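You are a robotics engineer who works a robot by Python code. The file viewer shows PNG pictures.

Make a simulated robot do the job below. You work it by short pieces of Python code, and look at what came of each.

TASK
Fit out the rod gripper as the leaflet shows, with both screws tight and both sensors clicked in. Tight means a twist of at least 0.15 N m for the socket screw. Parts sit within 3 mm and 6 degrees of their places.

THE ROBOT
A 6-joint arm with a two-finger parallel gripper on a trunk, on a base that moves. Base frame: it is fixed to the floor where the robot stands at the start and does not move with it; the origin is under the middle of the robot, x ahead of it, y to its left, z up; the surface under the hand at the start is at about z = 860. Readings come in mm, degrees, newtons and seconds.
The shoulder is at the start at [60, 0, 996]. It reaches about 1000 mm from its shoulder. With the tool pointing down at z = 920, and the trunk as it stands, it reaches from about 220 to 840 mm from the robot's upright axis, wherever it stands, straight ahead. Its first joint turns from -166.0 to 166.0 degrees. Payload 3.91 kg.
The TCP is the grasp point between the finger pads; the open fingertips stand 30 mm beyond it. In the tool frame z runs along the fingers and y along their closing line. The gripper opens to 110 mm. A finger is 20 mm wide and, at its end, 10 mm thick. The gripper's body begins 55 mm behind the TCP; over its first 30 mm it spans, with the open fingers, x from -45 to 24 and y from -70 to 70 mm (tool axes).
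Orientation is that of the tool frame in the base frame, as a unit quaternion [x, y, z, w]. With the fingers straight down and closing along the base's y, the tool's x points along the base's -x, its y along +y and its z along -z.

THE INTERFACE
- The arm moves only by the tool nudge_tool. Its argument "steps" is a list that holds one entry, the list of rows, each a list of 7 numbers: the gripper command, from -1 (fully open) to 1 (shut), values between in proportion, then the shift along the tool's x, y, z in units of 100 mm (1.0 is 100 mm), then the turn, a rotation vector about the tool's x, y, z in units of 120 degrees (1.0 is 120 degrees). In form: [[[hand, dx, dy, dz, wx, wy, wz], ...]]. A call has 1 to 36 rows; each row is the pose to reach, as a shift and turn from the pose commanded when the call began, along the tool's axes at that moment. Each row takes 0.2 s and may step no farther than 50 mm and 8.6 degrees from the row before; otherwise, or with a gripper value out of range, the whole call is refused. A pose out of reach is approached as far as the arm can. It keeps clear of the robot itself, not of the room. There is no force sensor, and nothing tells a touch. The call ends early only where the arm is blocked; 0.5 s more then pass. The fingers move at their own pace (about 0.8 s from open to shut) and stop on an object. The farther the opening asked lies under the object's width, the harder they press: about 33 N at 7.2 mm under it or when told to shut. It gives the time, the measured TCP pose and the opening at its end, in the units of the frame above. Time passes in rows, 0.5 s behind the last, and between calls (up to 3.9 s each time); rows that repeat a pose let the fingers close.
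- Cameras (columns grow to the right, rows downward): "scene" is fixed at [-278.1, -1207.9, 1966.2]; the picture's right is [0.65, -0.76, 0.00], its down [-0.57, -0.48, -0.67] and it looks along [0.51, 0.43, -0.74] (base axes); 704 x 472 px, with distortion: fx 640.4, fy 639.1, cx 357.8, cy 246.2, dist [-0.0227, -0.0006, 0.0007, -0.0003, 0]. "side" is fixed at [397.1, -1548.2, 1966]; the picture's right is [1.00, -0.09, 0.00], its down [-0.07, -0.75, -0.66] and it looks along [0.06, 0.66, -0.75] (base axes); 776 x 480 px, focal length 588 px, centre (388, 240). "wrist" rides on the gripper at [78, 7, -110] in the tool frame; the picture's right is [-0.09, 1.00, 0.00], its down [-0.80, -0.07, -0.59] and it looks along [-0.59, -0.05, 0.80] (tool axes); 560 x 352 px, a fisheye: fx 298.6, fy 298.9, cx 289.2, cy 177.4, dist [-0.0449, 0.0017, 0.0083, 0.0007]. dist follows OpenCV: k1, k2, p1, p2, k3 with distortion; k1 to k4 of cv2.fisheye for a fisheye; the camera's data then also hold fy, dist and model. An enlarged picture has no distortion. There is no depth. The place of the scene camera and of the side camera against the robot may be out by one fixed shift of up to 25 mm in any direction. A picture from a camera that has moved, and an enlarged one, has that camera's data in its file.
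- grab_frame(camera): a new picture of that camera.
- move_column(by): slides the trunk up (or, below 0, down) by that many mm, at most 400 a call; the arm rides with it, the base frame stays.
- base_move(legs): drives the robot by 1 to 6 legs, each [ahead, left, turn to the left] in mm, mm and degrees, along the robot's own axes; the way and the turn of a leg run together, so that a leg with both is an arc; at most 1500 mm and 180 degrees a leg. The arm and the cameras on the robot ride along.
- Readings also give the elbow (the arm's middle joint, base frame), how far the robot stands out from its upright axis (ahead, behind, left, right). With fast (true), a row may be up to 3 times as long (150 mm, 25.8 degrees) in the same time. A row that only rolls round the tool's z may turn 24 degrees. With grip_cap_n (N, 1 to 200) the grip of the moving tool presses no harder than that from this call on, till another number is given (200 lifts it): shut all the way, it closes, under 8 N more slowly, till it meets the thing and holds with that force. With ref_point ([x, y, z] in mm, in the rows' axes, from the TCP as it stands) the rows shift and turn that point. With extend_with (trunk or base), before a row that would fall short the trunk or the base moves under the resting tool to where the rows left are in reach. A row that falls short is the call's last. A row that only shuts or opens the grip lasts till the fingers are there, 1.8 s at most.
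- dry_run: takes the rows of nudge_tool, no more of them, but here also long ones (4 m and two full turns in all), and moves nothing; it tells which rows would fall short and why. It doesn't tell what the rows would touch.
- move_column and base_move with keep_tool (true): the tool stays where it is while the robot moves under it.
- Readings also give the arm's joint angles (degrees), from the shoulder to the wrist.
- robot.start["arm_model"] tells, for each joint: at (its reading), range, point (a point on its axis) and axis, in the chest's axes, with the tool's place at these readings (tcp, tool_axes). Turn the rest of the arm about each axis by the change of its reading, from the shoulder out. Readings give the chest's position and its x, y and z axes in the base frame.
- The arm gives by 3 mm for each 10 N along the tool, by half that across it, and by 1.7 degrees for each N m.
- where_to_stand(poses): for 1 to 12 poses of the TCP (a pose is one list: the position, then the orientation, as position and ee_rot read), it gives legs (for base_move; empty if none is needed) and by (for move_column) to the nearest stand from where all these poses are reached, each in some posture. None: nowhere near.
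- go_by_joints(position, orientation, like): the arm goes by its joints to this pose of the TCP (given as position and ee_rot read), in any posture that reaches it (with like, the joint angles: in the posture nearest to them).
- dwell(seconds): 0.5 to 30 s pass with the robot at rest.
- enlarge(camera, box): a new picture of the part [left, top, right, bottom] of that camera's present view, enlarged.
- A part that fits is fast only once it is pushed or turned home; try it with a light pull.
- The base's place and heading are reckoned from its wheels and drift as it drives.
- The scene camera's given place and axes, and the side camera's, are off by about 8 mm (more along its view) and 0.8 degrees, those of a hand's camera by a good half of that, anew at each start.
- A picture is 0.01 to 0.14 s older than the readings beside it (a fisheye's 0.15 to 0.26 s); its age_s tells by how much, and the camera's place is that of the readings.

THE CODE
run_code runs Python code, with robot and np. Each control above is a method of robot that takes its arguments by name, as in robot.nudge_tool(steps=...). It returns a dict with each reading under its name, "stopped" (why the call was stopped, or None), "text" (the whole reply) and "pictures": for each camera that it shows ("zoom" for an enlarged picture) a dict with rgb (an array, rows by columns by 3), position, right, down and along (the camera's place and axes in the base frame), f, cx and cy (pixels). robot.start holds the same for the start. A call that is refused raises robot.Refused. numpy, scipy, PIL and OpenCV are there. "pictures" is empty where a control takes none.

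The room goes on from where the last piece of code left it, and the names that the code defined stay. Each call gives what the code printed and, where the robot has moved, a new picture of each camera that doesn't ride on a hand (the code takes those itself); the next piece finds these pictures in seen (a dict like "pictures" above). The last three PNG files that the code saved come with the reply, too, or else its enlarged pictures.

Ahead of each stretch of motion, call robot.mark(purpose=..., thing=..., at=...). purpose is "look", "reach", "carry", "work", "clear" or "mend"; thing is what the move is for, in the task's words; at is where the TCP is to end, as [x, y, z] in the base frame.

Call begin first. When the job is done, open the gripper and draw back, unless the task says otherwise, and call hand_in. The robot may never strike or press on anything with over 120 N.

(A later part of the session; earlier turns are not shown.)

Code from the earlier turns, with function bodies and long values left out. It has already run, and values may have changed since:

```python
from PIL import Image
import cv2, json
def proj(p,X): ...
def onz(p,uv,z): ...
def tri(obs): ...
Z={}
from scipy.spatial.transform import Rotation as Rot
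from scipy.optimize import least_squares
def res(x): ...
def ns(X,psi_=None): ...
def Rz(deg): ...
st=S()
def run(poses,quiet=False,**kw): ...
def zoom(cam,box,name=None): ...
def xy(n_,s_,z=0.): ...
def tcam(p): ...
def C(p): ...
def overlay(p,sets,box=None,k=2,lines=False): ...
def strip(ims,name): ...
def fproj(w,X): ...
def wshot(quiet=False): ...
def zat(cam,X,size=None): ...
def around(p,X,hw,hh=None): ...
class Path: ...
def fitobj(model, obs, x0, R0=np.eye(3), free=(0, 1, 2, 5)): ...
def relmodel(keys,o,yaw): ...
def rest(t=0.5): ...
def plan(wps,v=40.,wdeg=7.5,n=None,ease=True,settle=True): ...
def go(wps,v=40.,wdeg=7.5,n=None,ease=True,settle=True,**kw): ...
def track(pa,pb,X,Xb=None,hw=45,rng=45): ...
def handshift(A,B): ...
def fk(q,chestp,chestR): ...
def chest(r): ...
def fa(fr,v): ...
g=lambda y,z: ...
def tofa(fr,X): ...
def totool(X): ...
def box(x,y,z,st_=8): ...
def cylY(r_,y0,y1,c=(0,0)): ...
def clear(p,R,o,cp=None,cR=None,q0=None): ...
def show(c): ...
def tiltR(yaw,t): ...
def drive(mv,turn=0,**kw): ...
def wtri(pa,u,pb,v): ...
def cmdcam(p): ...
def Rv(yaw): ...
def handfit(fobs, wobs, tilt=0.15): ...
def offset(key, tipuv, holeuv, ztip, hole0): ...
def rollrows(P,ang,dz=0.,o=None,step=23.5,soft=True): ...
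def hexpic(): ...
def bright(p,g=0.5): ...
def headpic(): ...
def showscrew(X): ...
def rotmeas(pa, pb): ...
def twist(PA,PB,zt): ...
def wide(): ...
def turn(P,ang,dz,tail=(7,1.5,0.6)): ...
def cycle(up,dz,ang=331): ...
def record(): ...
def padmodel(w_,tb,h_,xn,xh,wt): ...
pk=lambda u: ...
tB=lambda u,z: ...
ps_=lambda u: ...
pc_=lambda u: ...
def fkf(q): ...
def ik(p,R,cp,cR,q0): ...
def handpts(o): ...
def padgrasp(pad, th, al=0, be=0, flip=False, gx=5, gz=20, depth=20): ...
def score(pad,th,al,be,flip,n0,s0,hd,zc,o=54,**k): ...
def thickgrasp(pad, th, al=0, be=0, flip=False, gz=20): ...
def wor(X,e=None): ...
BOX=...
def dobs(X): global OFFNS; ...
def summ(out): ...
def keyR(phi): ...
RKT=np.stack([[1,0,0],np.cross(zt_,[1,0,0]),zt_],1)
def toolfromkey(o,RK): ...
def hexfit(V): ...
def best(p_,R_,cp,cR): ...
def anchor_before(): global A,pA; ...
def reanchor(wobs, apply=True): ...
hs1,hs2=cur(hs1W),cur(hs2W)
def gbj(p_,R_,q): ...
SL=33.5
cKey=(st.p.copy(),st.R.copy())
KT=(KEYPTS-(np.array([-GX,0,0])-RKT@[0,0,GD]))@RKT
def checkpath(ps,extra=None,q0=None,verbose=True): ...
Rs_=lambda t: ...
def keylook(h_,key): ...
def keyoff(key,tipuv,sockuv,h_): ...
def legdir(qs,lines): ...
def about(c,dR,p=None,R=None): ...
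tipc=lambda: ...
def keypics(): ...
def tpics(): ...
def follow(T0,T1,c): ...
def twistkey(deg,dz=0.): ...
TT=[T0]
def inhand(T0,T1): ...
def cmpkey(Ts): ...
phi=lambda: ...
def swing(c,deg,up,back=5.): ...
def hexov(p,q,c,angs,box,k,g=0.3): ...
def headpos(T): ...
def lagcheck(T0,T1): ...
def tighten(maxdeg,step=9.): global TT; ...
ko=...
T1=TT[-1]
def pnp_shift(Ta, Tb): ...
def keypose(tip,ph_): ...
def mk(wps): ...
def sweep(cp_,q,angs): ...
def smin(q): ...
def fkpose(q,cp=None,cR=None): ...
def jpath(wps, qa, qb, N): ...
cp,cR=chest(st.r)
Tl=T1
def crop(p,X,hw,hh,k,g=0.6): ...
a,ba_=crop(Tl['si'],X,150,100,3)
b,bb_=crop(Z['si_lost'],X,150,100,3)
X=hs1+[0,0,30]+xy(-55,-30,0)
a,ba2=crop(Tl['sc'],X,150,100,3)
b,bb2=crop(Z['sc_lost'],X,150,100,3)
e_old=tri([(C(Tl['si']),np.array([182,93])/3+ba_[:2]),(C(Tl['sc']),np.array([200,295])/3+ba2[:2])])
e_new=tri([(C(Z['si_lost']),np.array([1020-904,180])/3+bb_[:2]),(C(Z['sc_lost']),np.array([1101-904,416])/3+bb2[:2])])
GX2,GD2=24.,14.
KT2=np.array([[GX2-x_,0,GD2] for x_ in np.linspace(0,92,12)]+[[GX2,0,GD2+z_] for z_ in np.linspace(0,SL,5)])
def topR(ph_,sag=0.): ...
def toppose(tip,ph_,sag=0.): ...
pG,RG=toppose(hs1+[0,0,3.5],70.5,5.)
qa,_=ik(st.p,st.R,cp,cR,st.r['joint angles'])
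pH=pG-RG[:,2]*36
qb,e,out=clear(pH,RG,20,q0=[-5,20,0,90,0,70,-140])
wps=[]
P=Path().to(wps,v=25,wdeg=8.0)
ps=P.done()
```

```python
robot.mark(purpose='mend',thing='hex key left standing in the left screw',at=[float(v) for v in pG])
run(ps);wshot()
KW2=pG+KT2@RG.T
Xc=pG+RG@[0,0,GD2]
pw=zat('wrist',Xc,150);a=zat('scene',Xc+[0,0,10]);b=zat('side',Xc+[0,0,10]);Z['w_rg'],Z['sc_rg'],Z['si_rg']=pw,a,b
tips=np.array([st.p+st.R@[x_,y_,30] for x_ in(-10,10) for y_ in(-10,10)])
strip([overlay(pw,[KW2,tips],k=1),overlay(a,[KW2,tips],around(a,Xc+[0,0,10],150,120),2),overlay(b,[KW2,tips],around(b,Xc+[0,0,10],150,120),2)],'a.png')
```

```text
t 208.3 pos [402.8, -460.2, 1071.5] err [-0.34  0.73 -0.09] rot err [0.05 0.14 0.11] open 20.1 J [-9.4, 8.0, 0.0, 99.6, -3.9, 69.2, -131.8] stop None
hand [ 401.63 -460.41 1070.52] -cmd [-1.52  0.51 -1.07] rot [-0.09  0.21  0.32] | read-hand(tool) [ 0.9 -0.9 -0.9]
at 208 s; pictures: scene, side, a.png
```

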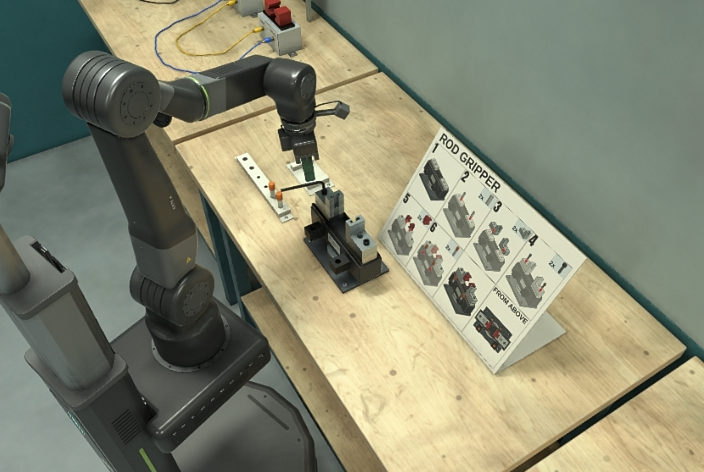

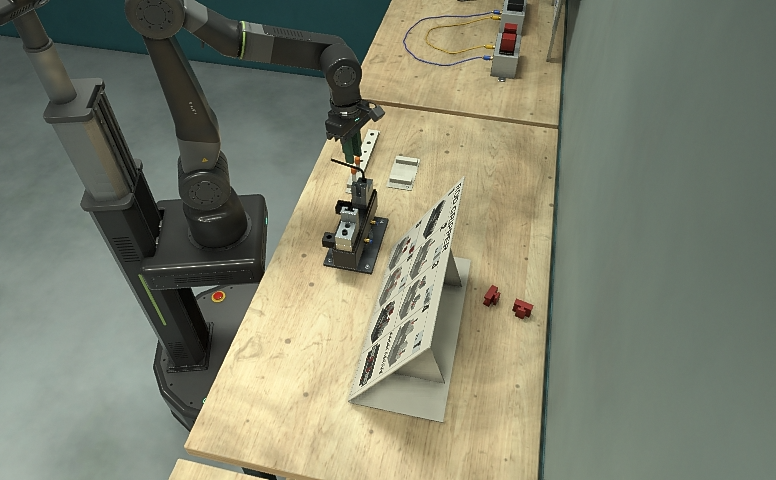

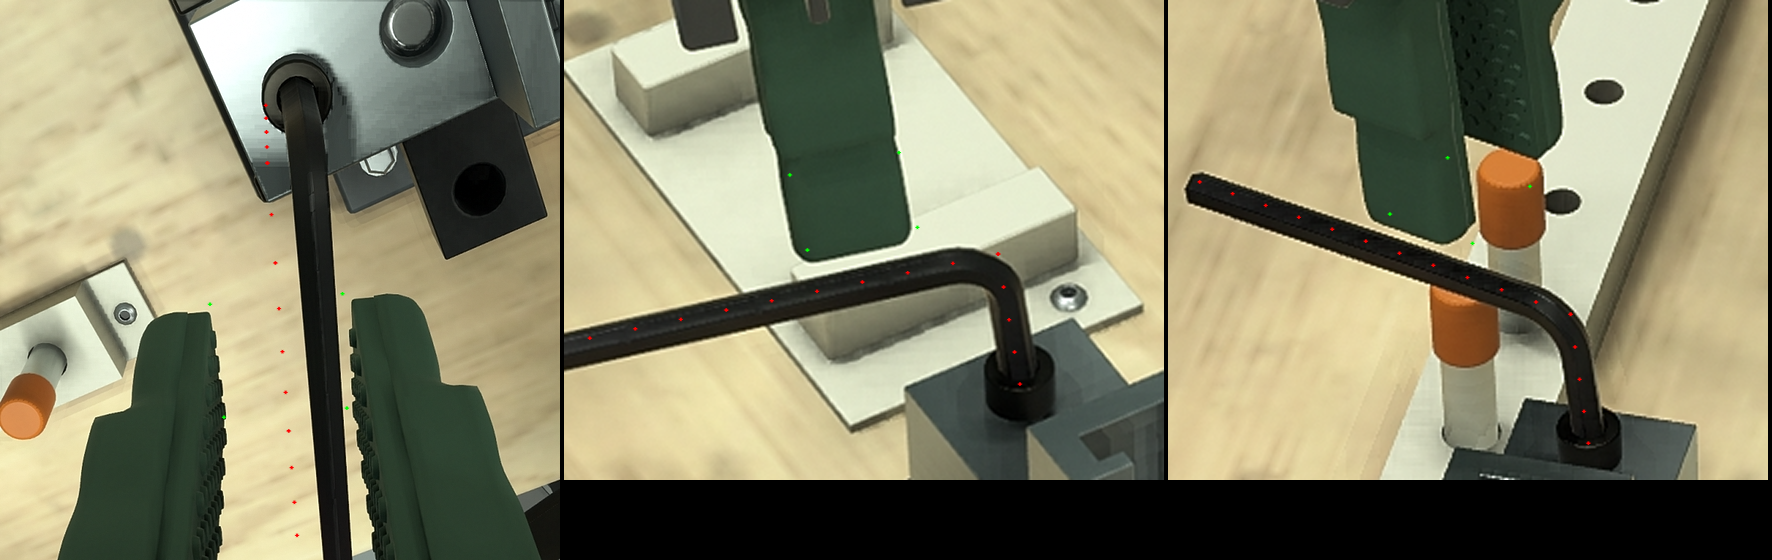

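```python
tc=tcam(pw)
im=cv2.cvtColor(np.asarray(pw['rgb']),cv2.COLOR_RGB2GRAY).astype(float)
for v_ in (230,260,290,350,420,480,520):
    row=im[v_,280:356 if v_>330 else 345];dk=np.where(row<70)[0]+280
    seg=dk[dk<dk[0]+38];u_=(seg.min()+seg.max())/2+0.5
    print(v_,seg.min(),seg.max(),onz(tc,[u_,v_],50.).round(2))
print('socket',onz(tc,[297,96],50+SL-4.5).round(2))
print('finger inner tips',onz(tc,[213,316],30).round(1),onz(tc,[352,298],30).round(1))
Image.fromarray(cv2.resize(bright(pw,0.55)[30:330,130:450],None,fx=3,fy=3,interpolation=cv2.INTER_CUBIC)).save('a.png')
```

```text
230 295 331 [13.75  6.14 50.  ]
260 298 332 [ 8.49  6.17 50.  ]
290 301 334 [ 3.03  6.28 50.  ]
350 306 338 [-8.55  6.44 50.  ]
420 312 343 [-23.28   6.69  50.  ]
480 317 346 [-37.08   6.78  50.  ]
520 320 349 [-46.98   6.91  50.  ]
socket [27.8   5.22 79.  ]
finger inner tips [  9.3 -10.4  30. ] [10.3 10.9 30. ]
at 208 s; pictures: a.png
```

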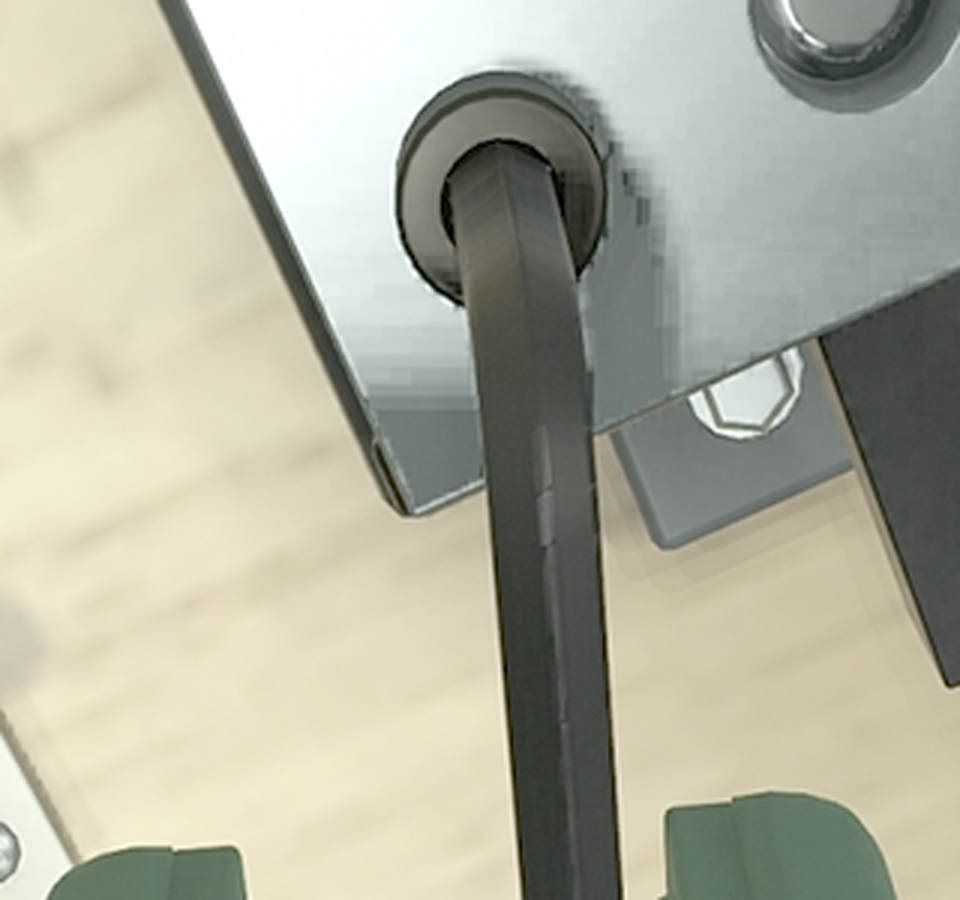

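```python
p1=st.p+st.R@[3.3,5.4,0];Rg1=st.R@Rz(-0.5)
go([(p1+st.R[:,2]*12,Rg1,20),(p1+st.R[:,2]*36,Rg1,15)],v=14);wshot()
def keyin(zl=GD2,rows=(0,)):
    pw=zoom('wrist',[200,30,360,190]);return pw
pw=keyin();Xc=st.p+st.R@[8,0,GD2+8];a=zat('scene',Xc);b=zat('side',Xc);tc=tcam(pw)
def tover(pw,pts,k=1,g=0.55,box=None):
    im=bright(pw,g);box=box or [0,0,im.shape[1],im.shape[0]]
    im=cv2.resize(im[box[1]:box[3],box[0]:box[2]],None,fx=k,fy=k,interpolation=cv2.INTER_CUBIC)
    for u in (proj(tcam(pw),np.atleast_2d(pts))-box[:2])*k-0.5: cv2.circle(im,(int(u[0]*16),int(u[1]*16)),20,(255,0,0),-1,cv2.LINE_AA,4)
    return im
strip([tover(pw,KT2),crop(a,Xc,110,110,3)[0],crop(b,Xc,110,110,3)[0]],'a.png')
```

```text
t 209.7 pos [406.0, -467.7, 1036.2] err [1.06 1.42 0.18] rot err [-0.   -0.09 -0.02] open 15.2 J [-8.1, 10.7, 0.0, 103.2, -4.0, 62.7, -132.9] stop None
hand [ 403.64 -467.18 1035.38] -cmd [-1.3   1.94 -0.64] rot [-0.07 -0.08  0.09] | read-hand(tool) [ 2.3 -1.  -0.6]
at 210 s; pictures: scene, side, a.png
```

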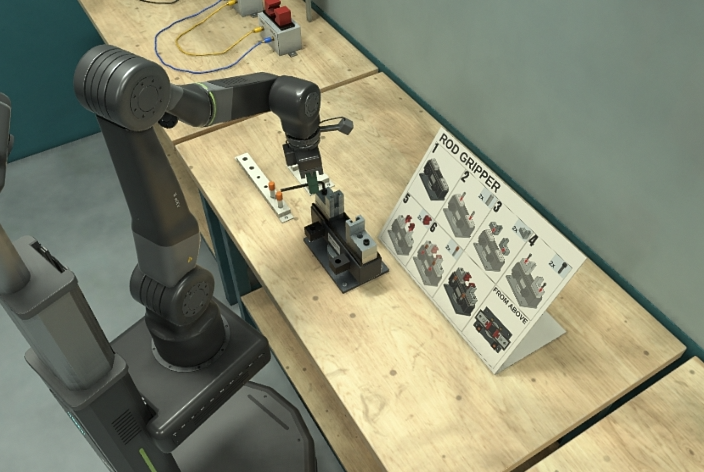

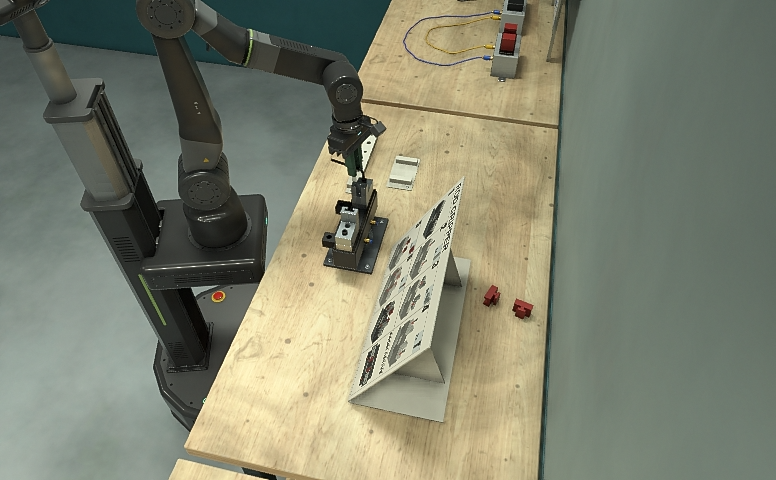

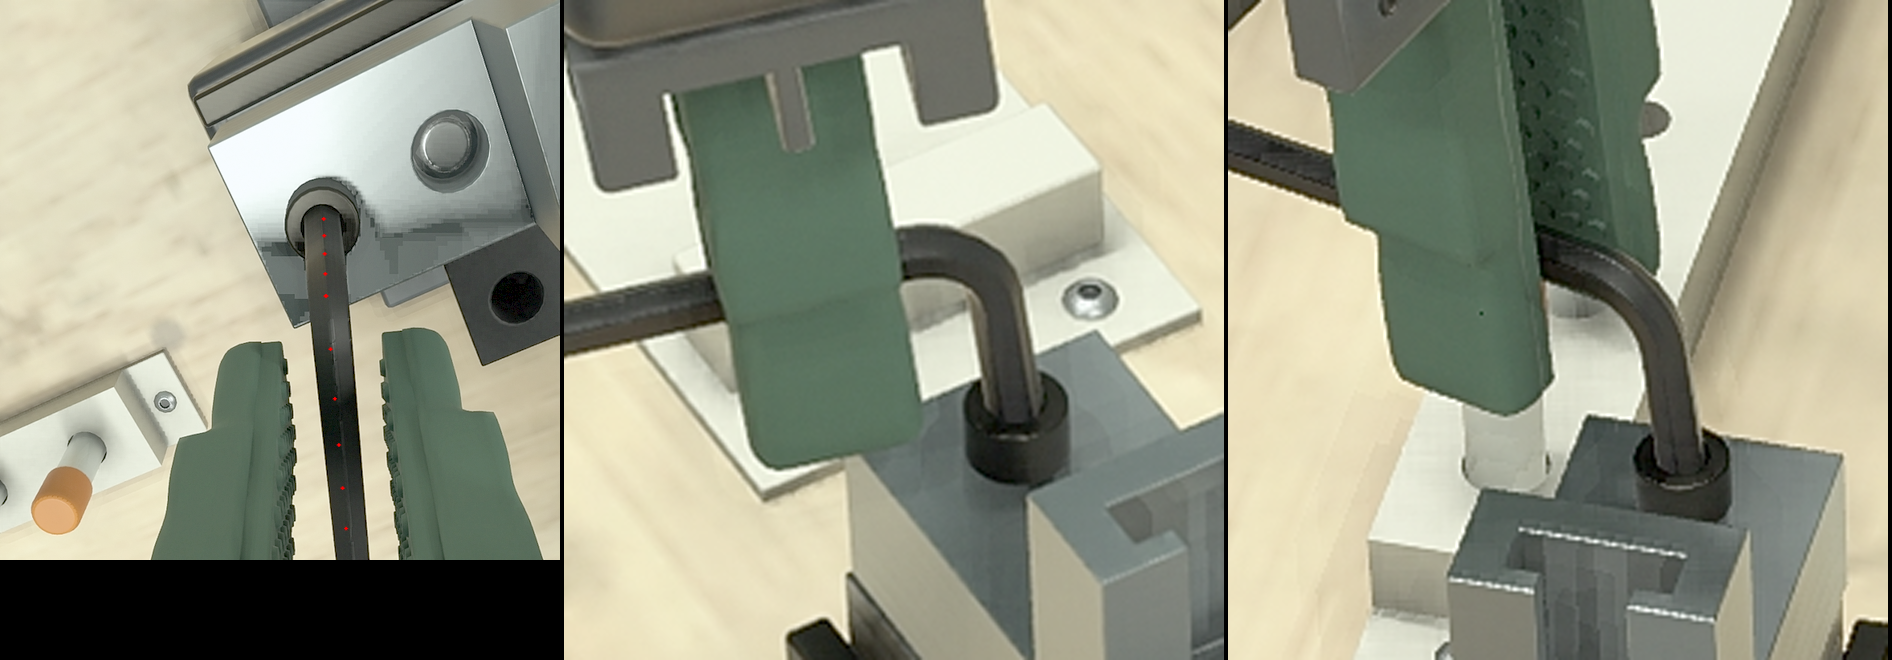

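```python
print('socket in tool',onz(tc,[322,219],43.).round(2),onz(tc,[322,219],45.).round(2))
KT=KT2.copy()
P=Path().row(o=0)
c_=st.p+st.R@[25,0,45.5];dR=topR(phi(),0)@st.R.T;rv=Rot.from_matrix(dR).as_rotvec();print(np.degrees(rv))
p00,R00_=st.p.copy(),st.R.copy()
P.row()
for u in (0.3,0.7,0.98,1.0):
    P.row(*about(c_,Rot.from_rotvec(rv*u).as_matrix(),p00,R00_))
P.run();wshot()
def tp2():
    X=st.p+st.R@[-10,0,GD2+8];return dict(p=st.p.copy(),R=st.R.copy(),sc=zat('scene',X),si=zat('side',X),w=zoom('wrist',[200,30,360,190]),wf=st.w,h=st.h,open=st.r['opening'],J=st.r['joint angles'])
U0=tp2();Xc=st.p+st.R@[8,0,GD2+8]
strip([tover(U0['w'],KT2),crop(U0['sc'],Xc,110,110,3)[0],crop(U0['si'],Xc,110,110,3)[0]],'a.png')
```

```text
socket in tool [25.5  -0.22 43.  ] [24.84 -0.26 45.  ]
[3.05 3.96 0.  ]
t 211.8 pos [408.3, -470.9, 1038.7] err [0.29 0.59 0.33] rot err [ 0.29 -0.22  0.01] open 4.9 J [-5.4, 12.5, 0.0, 99.8, 0.2, 67.4, -137.5] stop None
hand [ 405.98 -470.27 1037.27] -cmd [-2.03  1.21 -1.1 ] rot [ 0.12 -0.33  0.18] | read-hand(tool) [ 2.2 -0.9 -1.4]
at 212 s; pictures: scene, side, a.png
```

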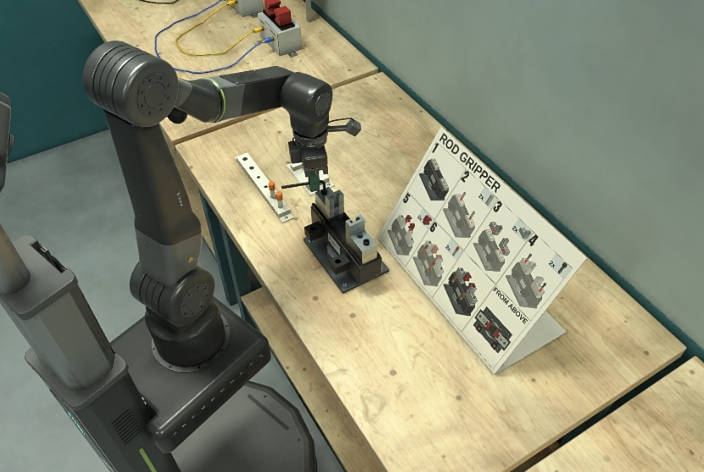

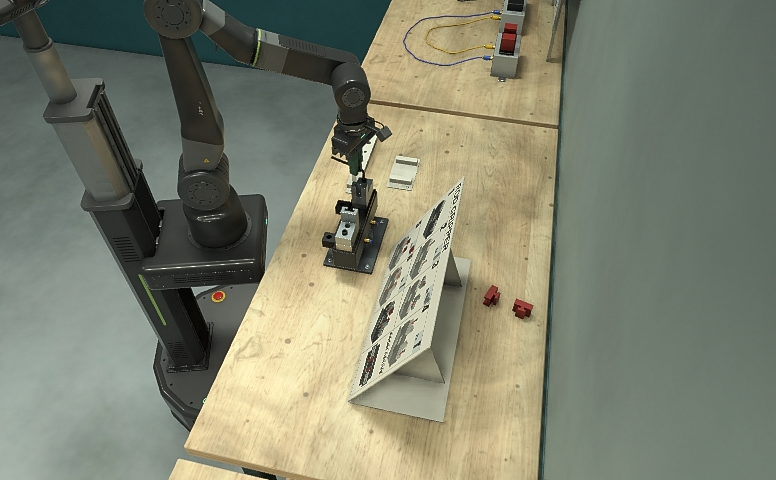

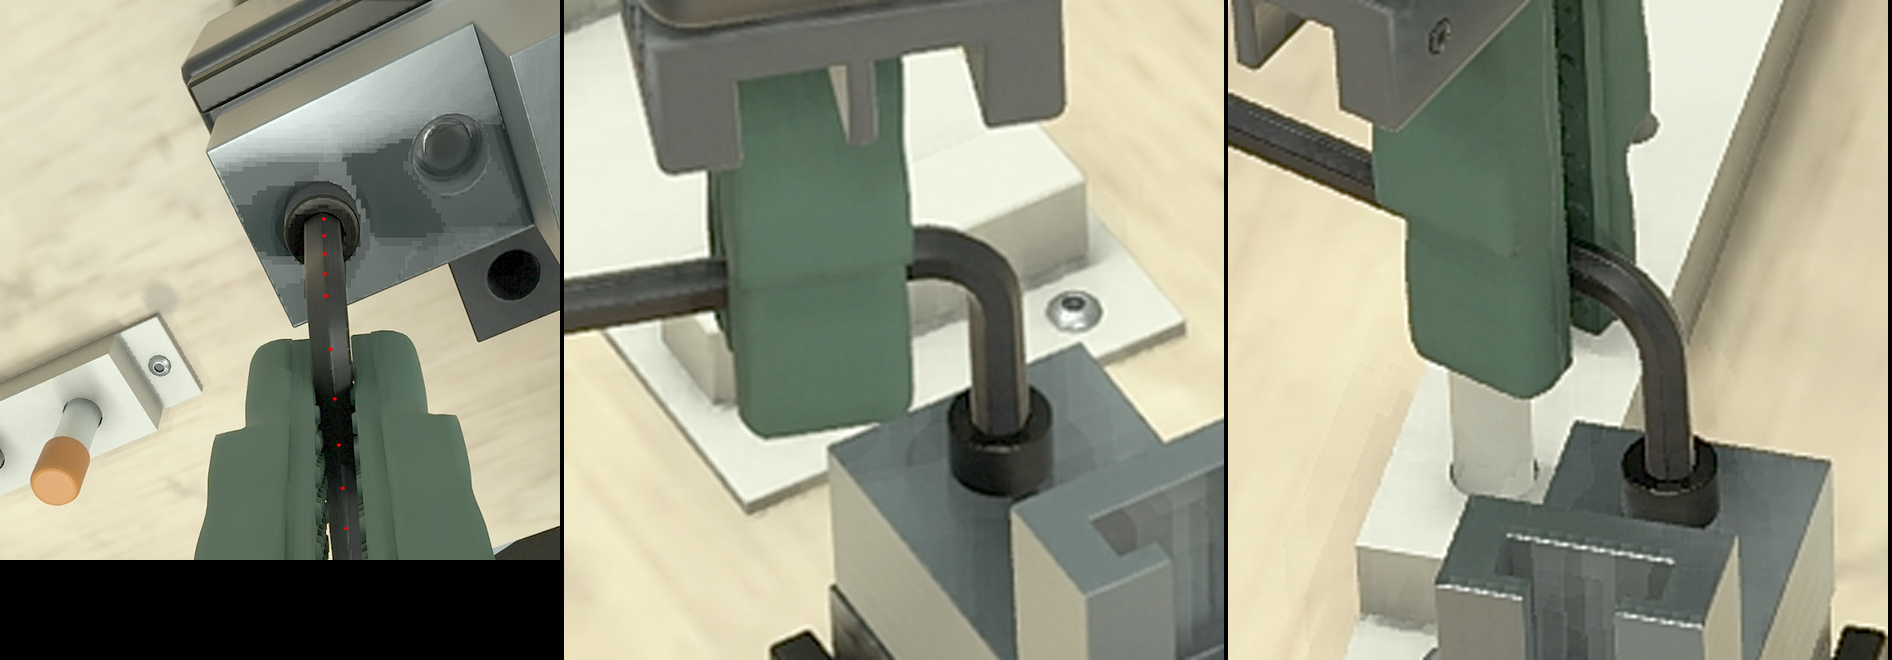

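```python
ck=st.p+st.R@[24.3,-0.1,45.];ko=hs1+[0,0,6]-ck;print(ns(ko))
def yawseen(Ua,Ub,h_):
    out=[]
    for nm,v_,hw in(('key end',KT2[11],13),('camera',np.array([80,7,-112.]),20)):
        X0=Ua['p']+Ua['R']@v_+ko;X1=Ub['p']+Ub['R']@v_+ko;ob=[];qq=[]
        for k in('sc','si'):
            pa,pb=(Ua[k],Ub[k]) if nm=='key end' else (Ua[k+'c'],Ub[k+'c'])
            u,mx=track(pa,pb,X0,X1,hw=hw,rng=28);qq.append(round(mx,2))
            if mx>0.7:ob.append((C(pb),u))
        if not ob:print(nm,'lost',qq);continue
        Y=least_squares(lambda y:np.r_[np.concatenate([proj(q,y)-u for q,u in ob]),(y[2]-X1[2])*5],X1).x
        ang=lambda X:np.degrees(np.arctan2(*(X-h_)[[1,0]]));w=lambda a:(a+180)%360-180
        print('  ',nm,'cmd',round(w(ang(X1)-ang(X0)),2),'seen',round(w(ang(Y)-ang(X0)),2),qq,end=';')
    print(' readings',np.degrees(Rot.from_matrix(Ub['h'][1]@Ua['h'][1].T).as_rotvec())[2].round(2),'open',Ub['open'])
def tp2():
    X=st.p+st.R@[-25,0,GD2+8]+ko;Xc=st.p+st.R@[80,7,-112.]+ko
    return dict(p=st.p.copy(),R=st.R.copy(),sc=zat('scene',X),si=zat('side',X),scc=zat('scene',Xc),sic=zat('side',Xc),w=zoom('wrist',[200,30,360,190]),wf=st.w,h=st.h,open=st.r['opening'],J=st.r['joint angles'])
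UU=[tp2()]
robot.mark(purpose='work',thing='left socket screw',at=[float(v) for v in about(ck,Rz(-12))[0]])
for d_ in (8,4):
    twistkey(d_);wshot();UU.append(tp2());yawseen(UU[-2],UU[-1],hs1)
strip([bright(u['w'],0.55) for u in UU],'a.png')
```

```text
[-1.51 -5.93 -0.37]
t 213.0 pos [410.2, -467.8, 1038.8] err [-0.02  1.12  0.43] rot err [0.26 0.02 0.79] open 4.9 J [-5.7, 12.9, 0.0, 99.3, 0.3, 67.9, -130.1] stop None
hand [ 407.16 -468.52 1037.35] -cmd [-3.06  0.4  -1.02] rot [0.23 0.02 1.05] | read-hand(tool) [ 1.7 -2.6 -1.4]
   key end cmd -8.0 seen -6.63 [0.97, 0.93];   camera cmd -8.0 seen -8.81 [0.97, 0.78]; readings -7.13 open 4.9
t 213.6 pos [410.7, -467.1, 1038.3] err [-0.76  0.66 -0.07] rot err [-0.11  0.3   1.56] open 5.5 J [-6.1, 13.0, 0.0, 99.2, -0.2, 68.0, -126.2] stop None
hand [ 408.19 -467.37 1037.31] -cmd [-3.27  0.4  -1.06] rot [-0.09  0.13  1.66] | read-hand(tool) [ 1.5 -2.  -1. ]
   key end cmd -4.0 seen -1.28 [1.0, 0.88];   camera cmd -4.0 seen -4.7 [0.99, 0.76]; readings -3.38 open 5.5
at 214 s; pictures: scene, side, a.png
```

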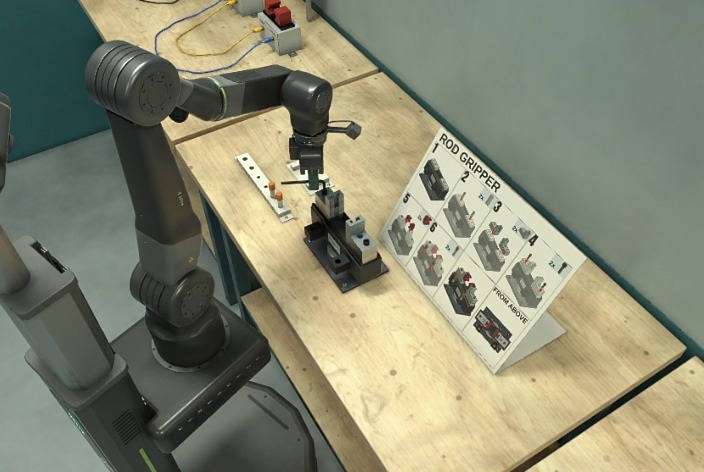

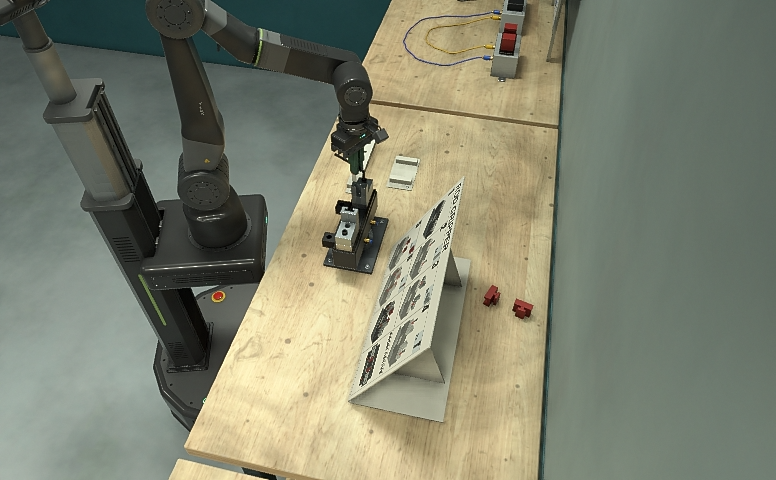

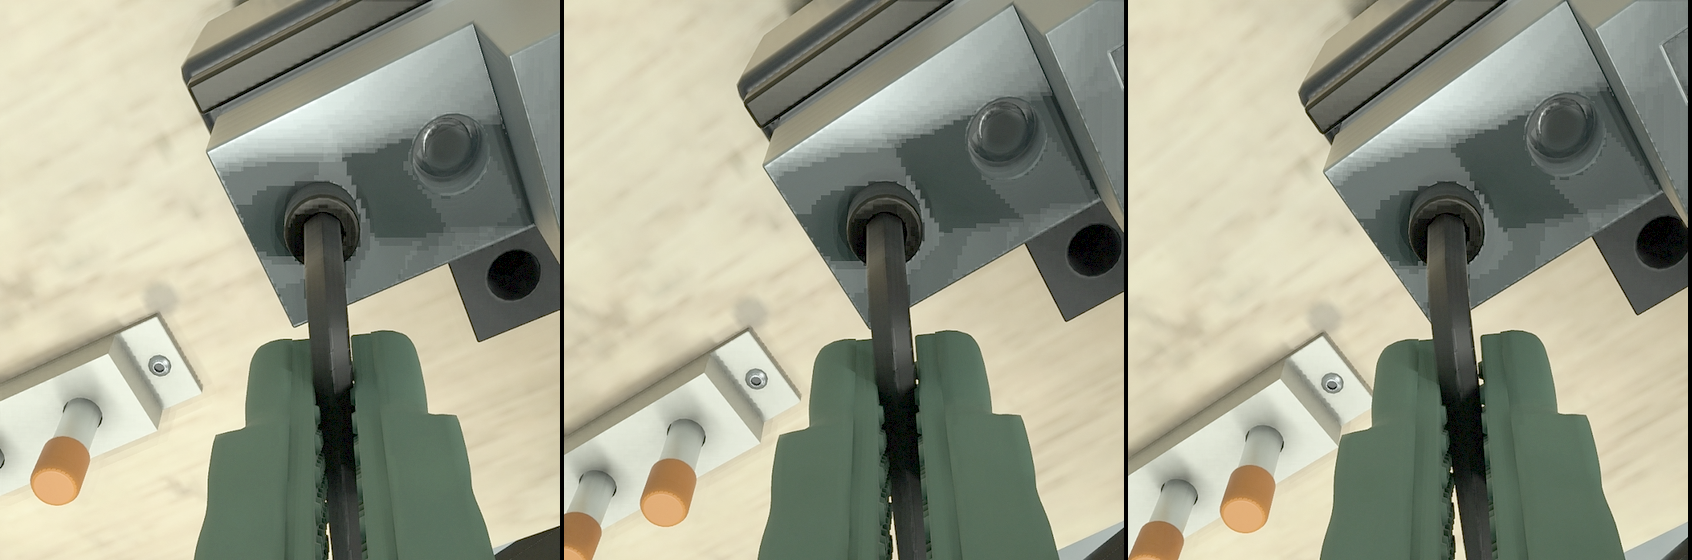

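```python
robot.mark(purpose='carry',thing='hex key out of the left screw and over to the right screw',at=[float(v) for v in toppose(hs2+[0,0,4],264.3)[0]])
P=Path();p00,R00_=st.p.copy(),st.R.copy()
for a_ in (4,8,8.7):P.row(*about(ck,Rz(a_),p00,R00_))
p00=st.p.copy()
for z_ in (1.0,3,6,9,11,11.1):P.row(p00+[0,0,z_])
P.run();wshot();U=tp2();Xc=st.p+st.R@[14,0,GD2+18]+ko
strip([tover(U['w'],KT2),crop(U['sc'],Xc,110,110,3)[0],crop(U['si'],Xc,110,110,3)[0]],'a.png')
```

```text
t 215.5 pos [408.0, -471.0, 1049.8] err [-0.88 -0.61  0.33] rot err [0.   0.   0.05] open 4.7 J [-5.5, 12.0, 0.0, 98.4, 0.1, 69.5, -134.1] stop None
hand [ 406.47 -470.85 1048.68] -cmd [-2.41 -0.46 -0.79] rot [ 0.13 -0.05  0.1 ] | read-hand(tool) [ 1.3 -0.9 -1.1]
at 216 s; pictures: scene, side, a.png
```

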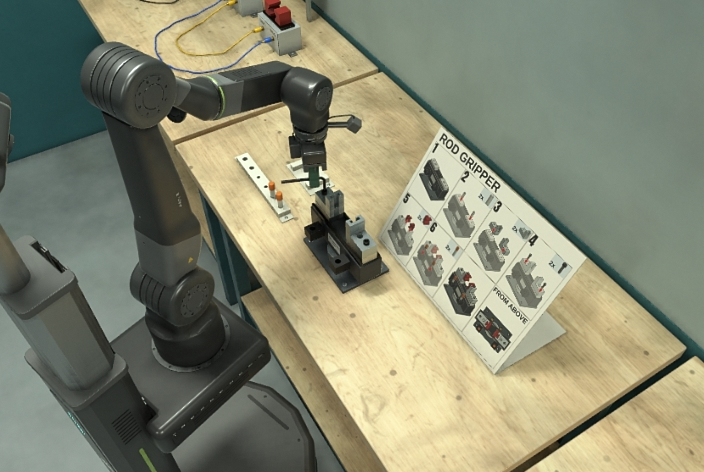

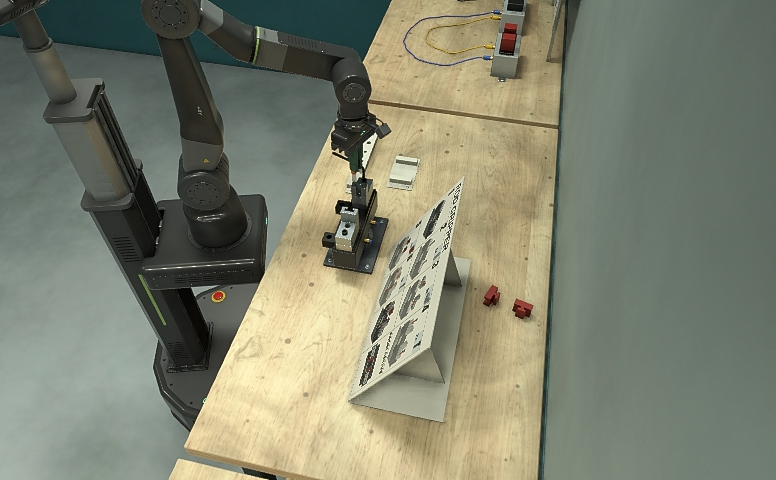

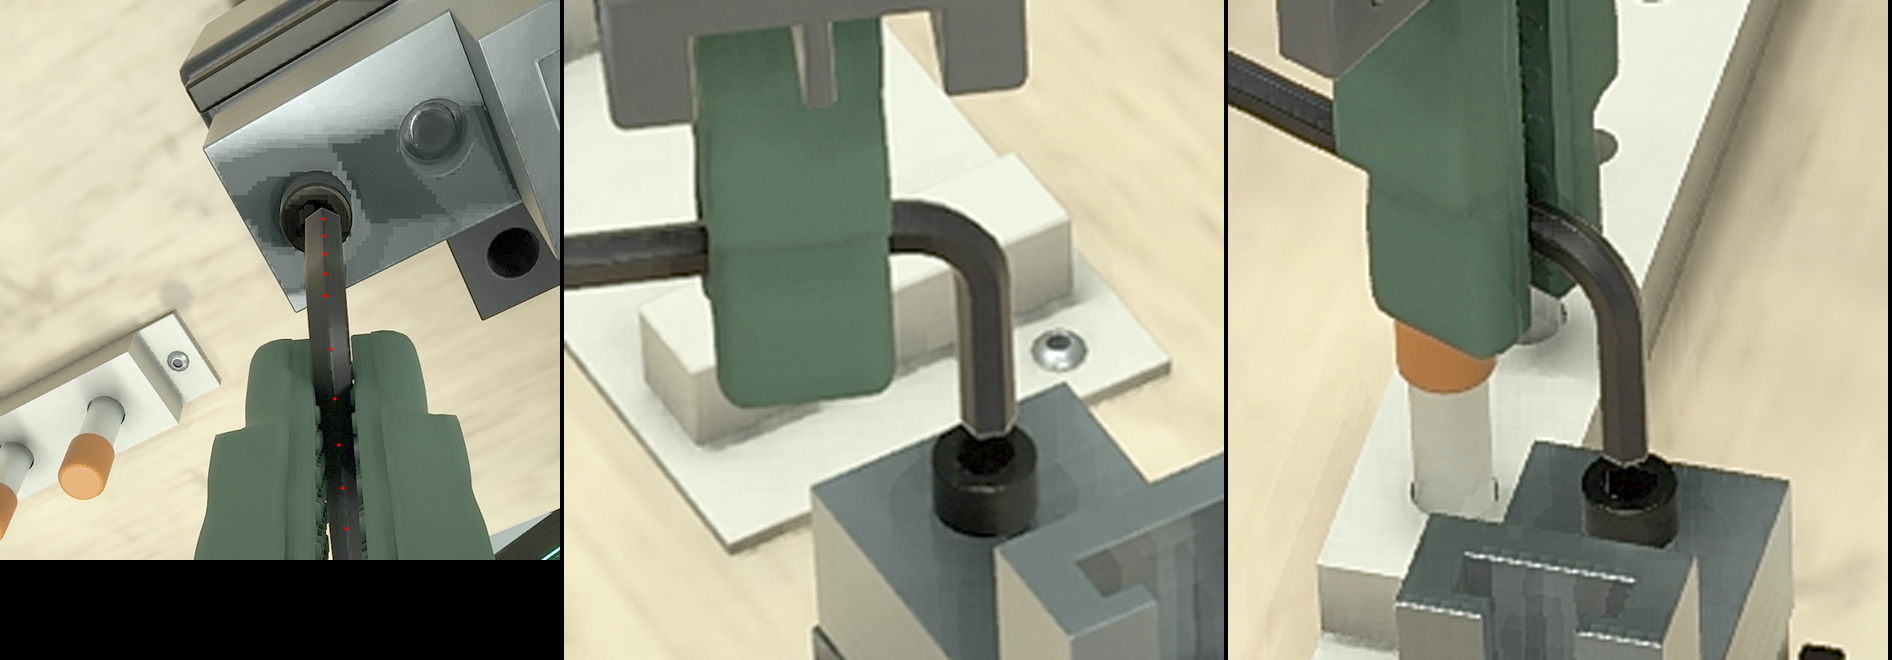

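```python
UREF=U
t0_=tipc();ph0=phi();print(ph0)
tE=hs2+[0,0,3.5+12]+xy(1,3,0);d_=(tE-t0_)*[1,1,0];dph=(264.3-360)-ph0
wps=[toppose(t0_+[0,0,z_]+d_*f_,ph0+dph*u_)+(0,) for z_,f_,u_ in((22,0.02,0.1),(34,0.2,0.3),(36,0.5,0.55),(33,0.88,0.8),(18,1.0,0.94))]+[toppose(tE,264.3)+(0,)]
P=Path().to(wps,v=22,wdeg=8.1);ps=P.done();rr_=checkpath(ps,extra=KT,verbose=False);print(len(ps),rr_.round(0).T)
print(clear(*ps[-1][:2],6,q0=[20,20,0,90,0,70,50])[0])
if rr_[:,0].min()>10 and rr_[:,1].max()<0.5:
    run(ps);wshot();U=tp2();Xc=hs2+[0,0,20]
    strip([tover(U['w'],KT2),crop(U['sc'],Xc,110,110,3)[0],crop(U['si'],Xc,110,110,3)[0]],'a.png')
```

```text
67.70190982125112
24 [[21. 26. 25. 23. 19. 18. 19. 19. 20. 25. 32. 38. 30. 22. 20. 19. 21. 26. 32. 31. 28. 19. 16. 16.]
 [ 0.  0.  0.  0.  0.  0.  0.  0.  0.  0.  0.  0.  0.  0.  0.  0.  0.  0.  0.  0.  0.  0.  0.  0.]]
[22.42 18.09  0.   91.18 -0.01 70.74  1.46]
t 220.8 pos [396.4, -657.6, 1049.8] err [ 0.24 -0.06 -0.34] rot err [-0.04  0.36  0.26] open 4.7 J [22.5, 18.0, 0.0, 91.3, -0.1, 70.9, 1.1] stop None
hand [ 396.1  -658.47 1047.53] -cmd [-0.06 -0.92 -2.61] rot [0.   0.22 0.47] | read-hand(tool) [ 0.1  0.9 -2.3]
at 221 s; pictures: scene, side, a.png
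```

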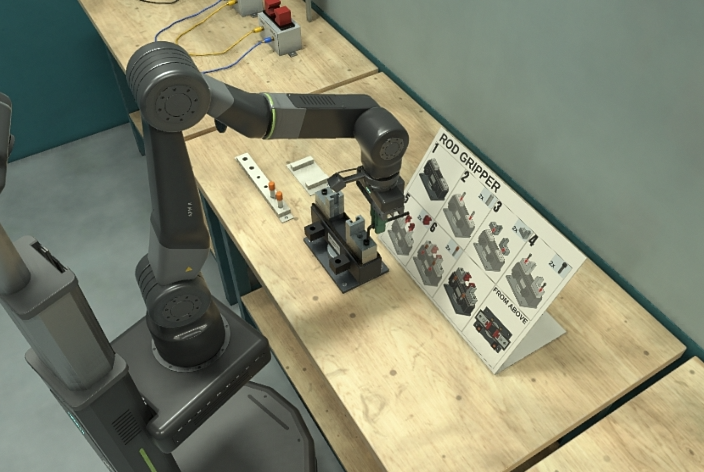

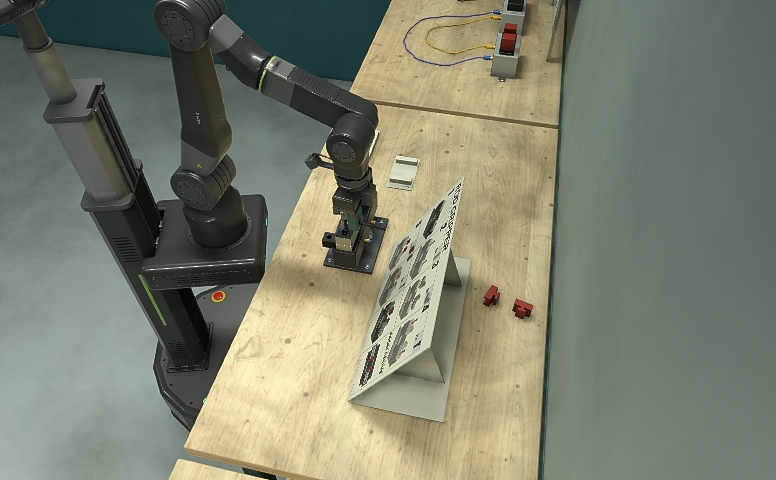

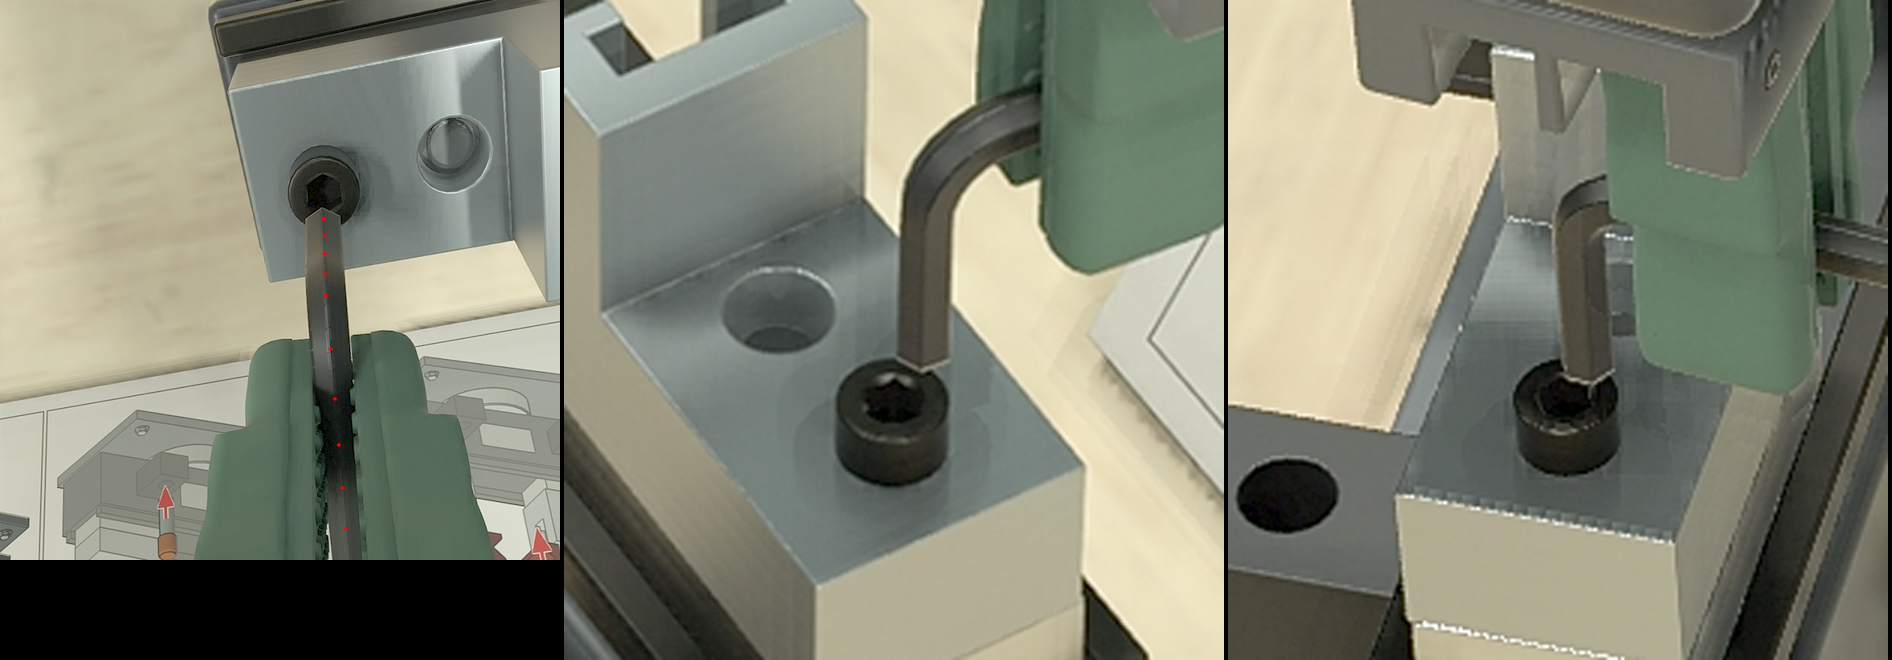

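```python
def keylook2(h_,key):
    X=h_+[0,0,11];c=fproj(st.w,st.h[0]+st.h[1]@KT[-1])
    Z['w_'+key]=zoom('wrist',[247,42,341,136]);Z['sc_'+key]=zat('scene',X);Z['si_'+key]=zat('side',X)
    ps_=[Z[t+'_'+key] for t in('w','sc','si')];st.ps=ps_
    u=proj(tcam(ps_[0]),KT[-1]).astype(int)
    st.bx=[[u[0]-80,u[1]-120,u[0]+80,u[1]+60],around(ps_[1],X,36,42),around(ps_[2],X,36,42)];st.ks=[4,8,8]
    strip([cv2.resize(bright(p,0.42)[b[1]:b[3],b[0]:b[2]],None,fx=k,fy=k,interpolation=cv2.INTER_CUBIC) for p,b,k in zip(ps_,st.bx,st.ks)],'a.png')
keylook2(hs2,'kR1')
```

```text
at 221 s; pictures: a.png
```

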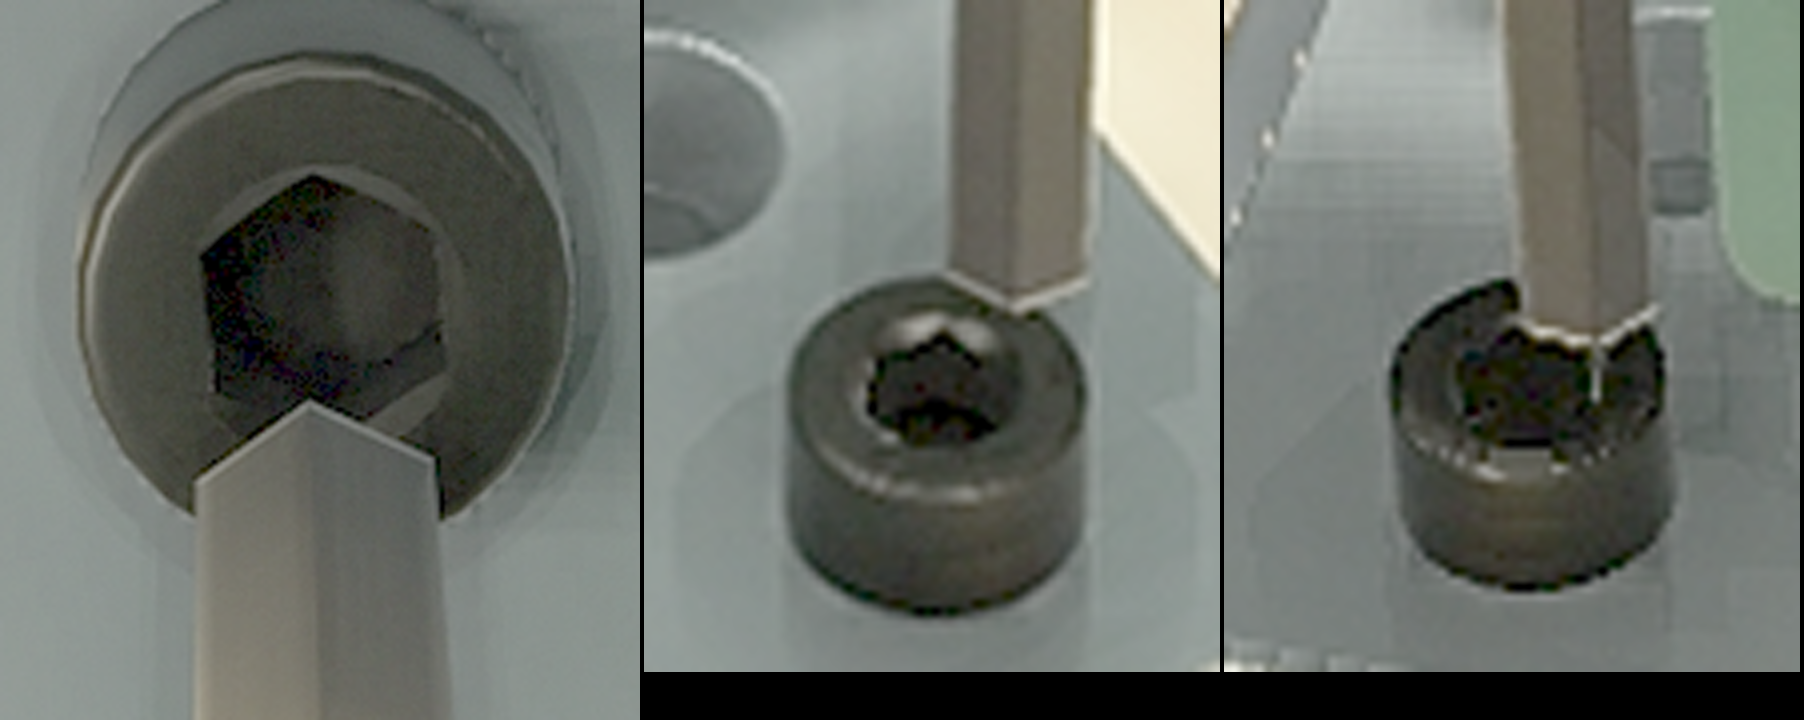

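```python
d,qs=keyoff('kR1',[(322,541),(1020,248),(1583,291)],[(325,305),(938,390),(1528,378)],hs2)
p1=st.p-d+[0,0,1.8]
robot.mark(purpose='work',thing='hex key into the right socket screw',at=[float(v) for v in st.p-d-[0,0,4.3]])
P=Path().row(st.p-d*[0.7,0.7,0.25]).row(p1+[0,0,1.2]).row(p1+[0,0,0.05]).row(p1);P.run();wshot();keylook2(hs2,'kR2')
```

```text
tip - socket (n,s,z) [3.45 0.8  7.85] res [-0.3 -0.2 -0.1  0.3  0.6 -0.5]
t 221.9 pos [392.6, -655.5, 1044.1] err [-0.53  0.21  0.01] rot err [-0.06  0.25  0.26] open 4.7 J [22.3, 17.8, 0.0, 92.5, -0.1, 69.8, 1.3] stop None
hand [ 393.23 -656.01 1042.22] -cmd [ 0.1  -0.31 -1.87] rot [0.   0.15 0.44] | read-hand(tool) [ 0.8  0.2 -1.9]
at 222 s; pictures: scene, side, a.png
```

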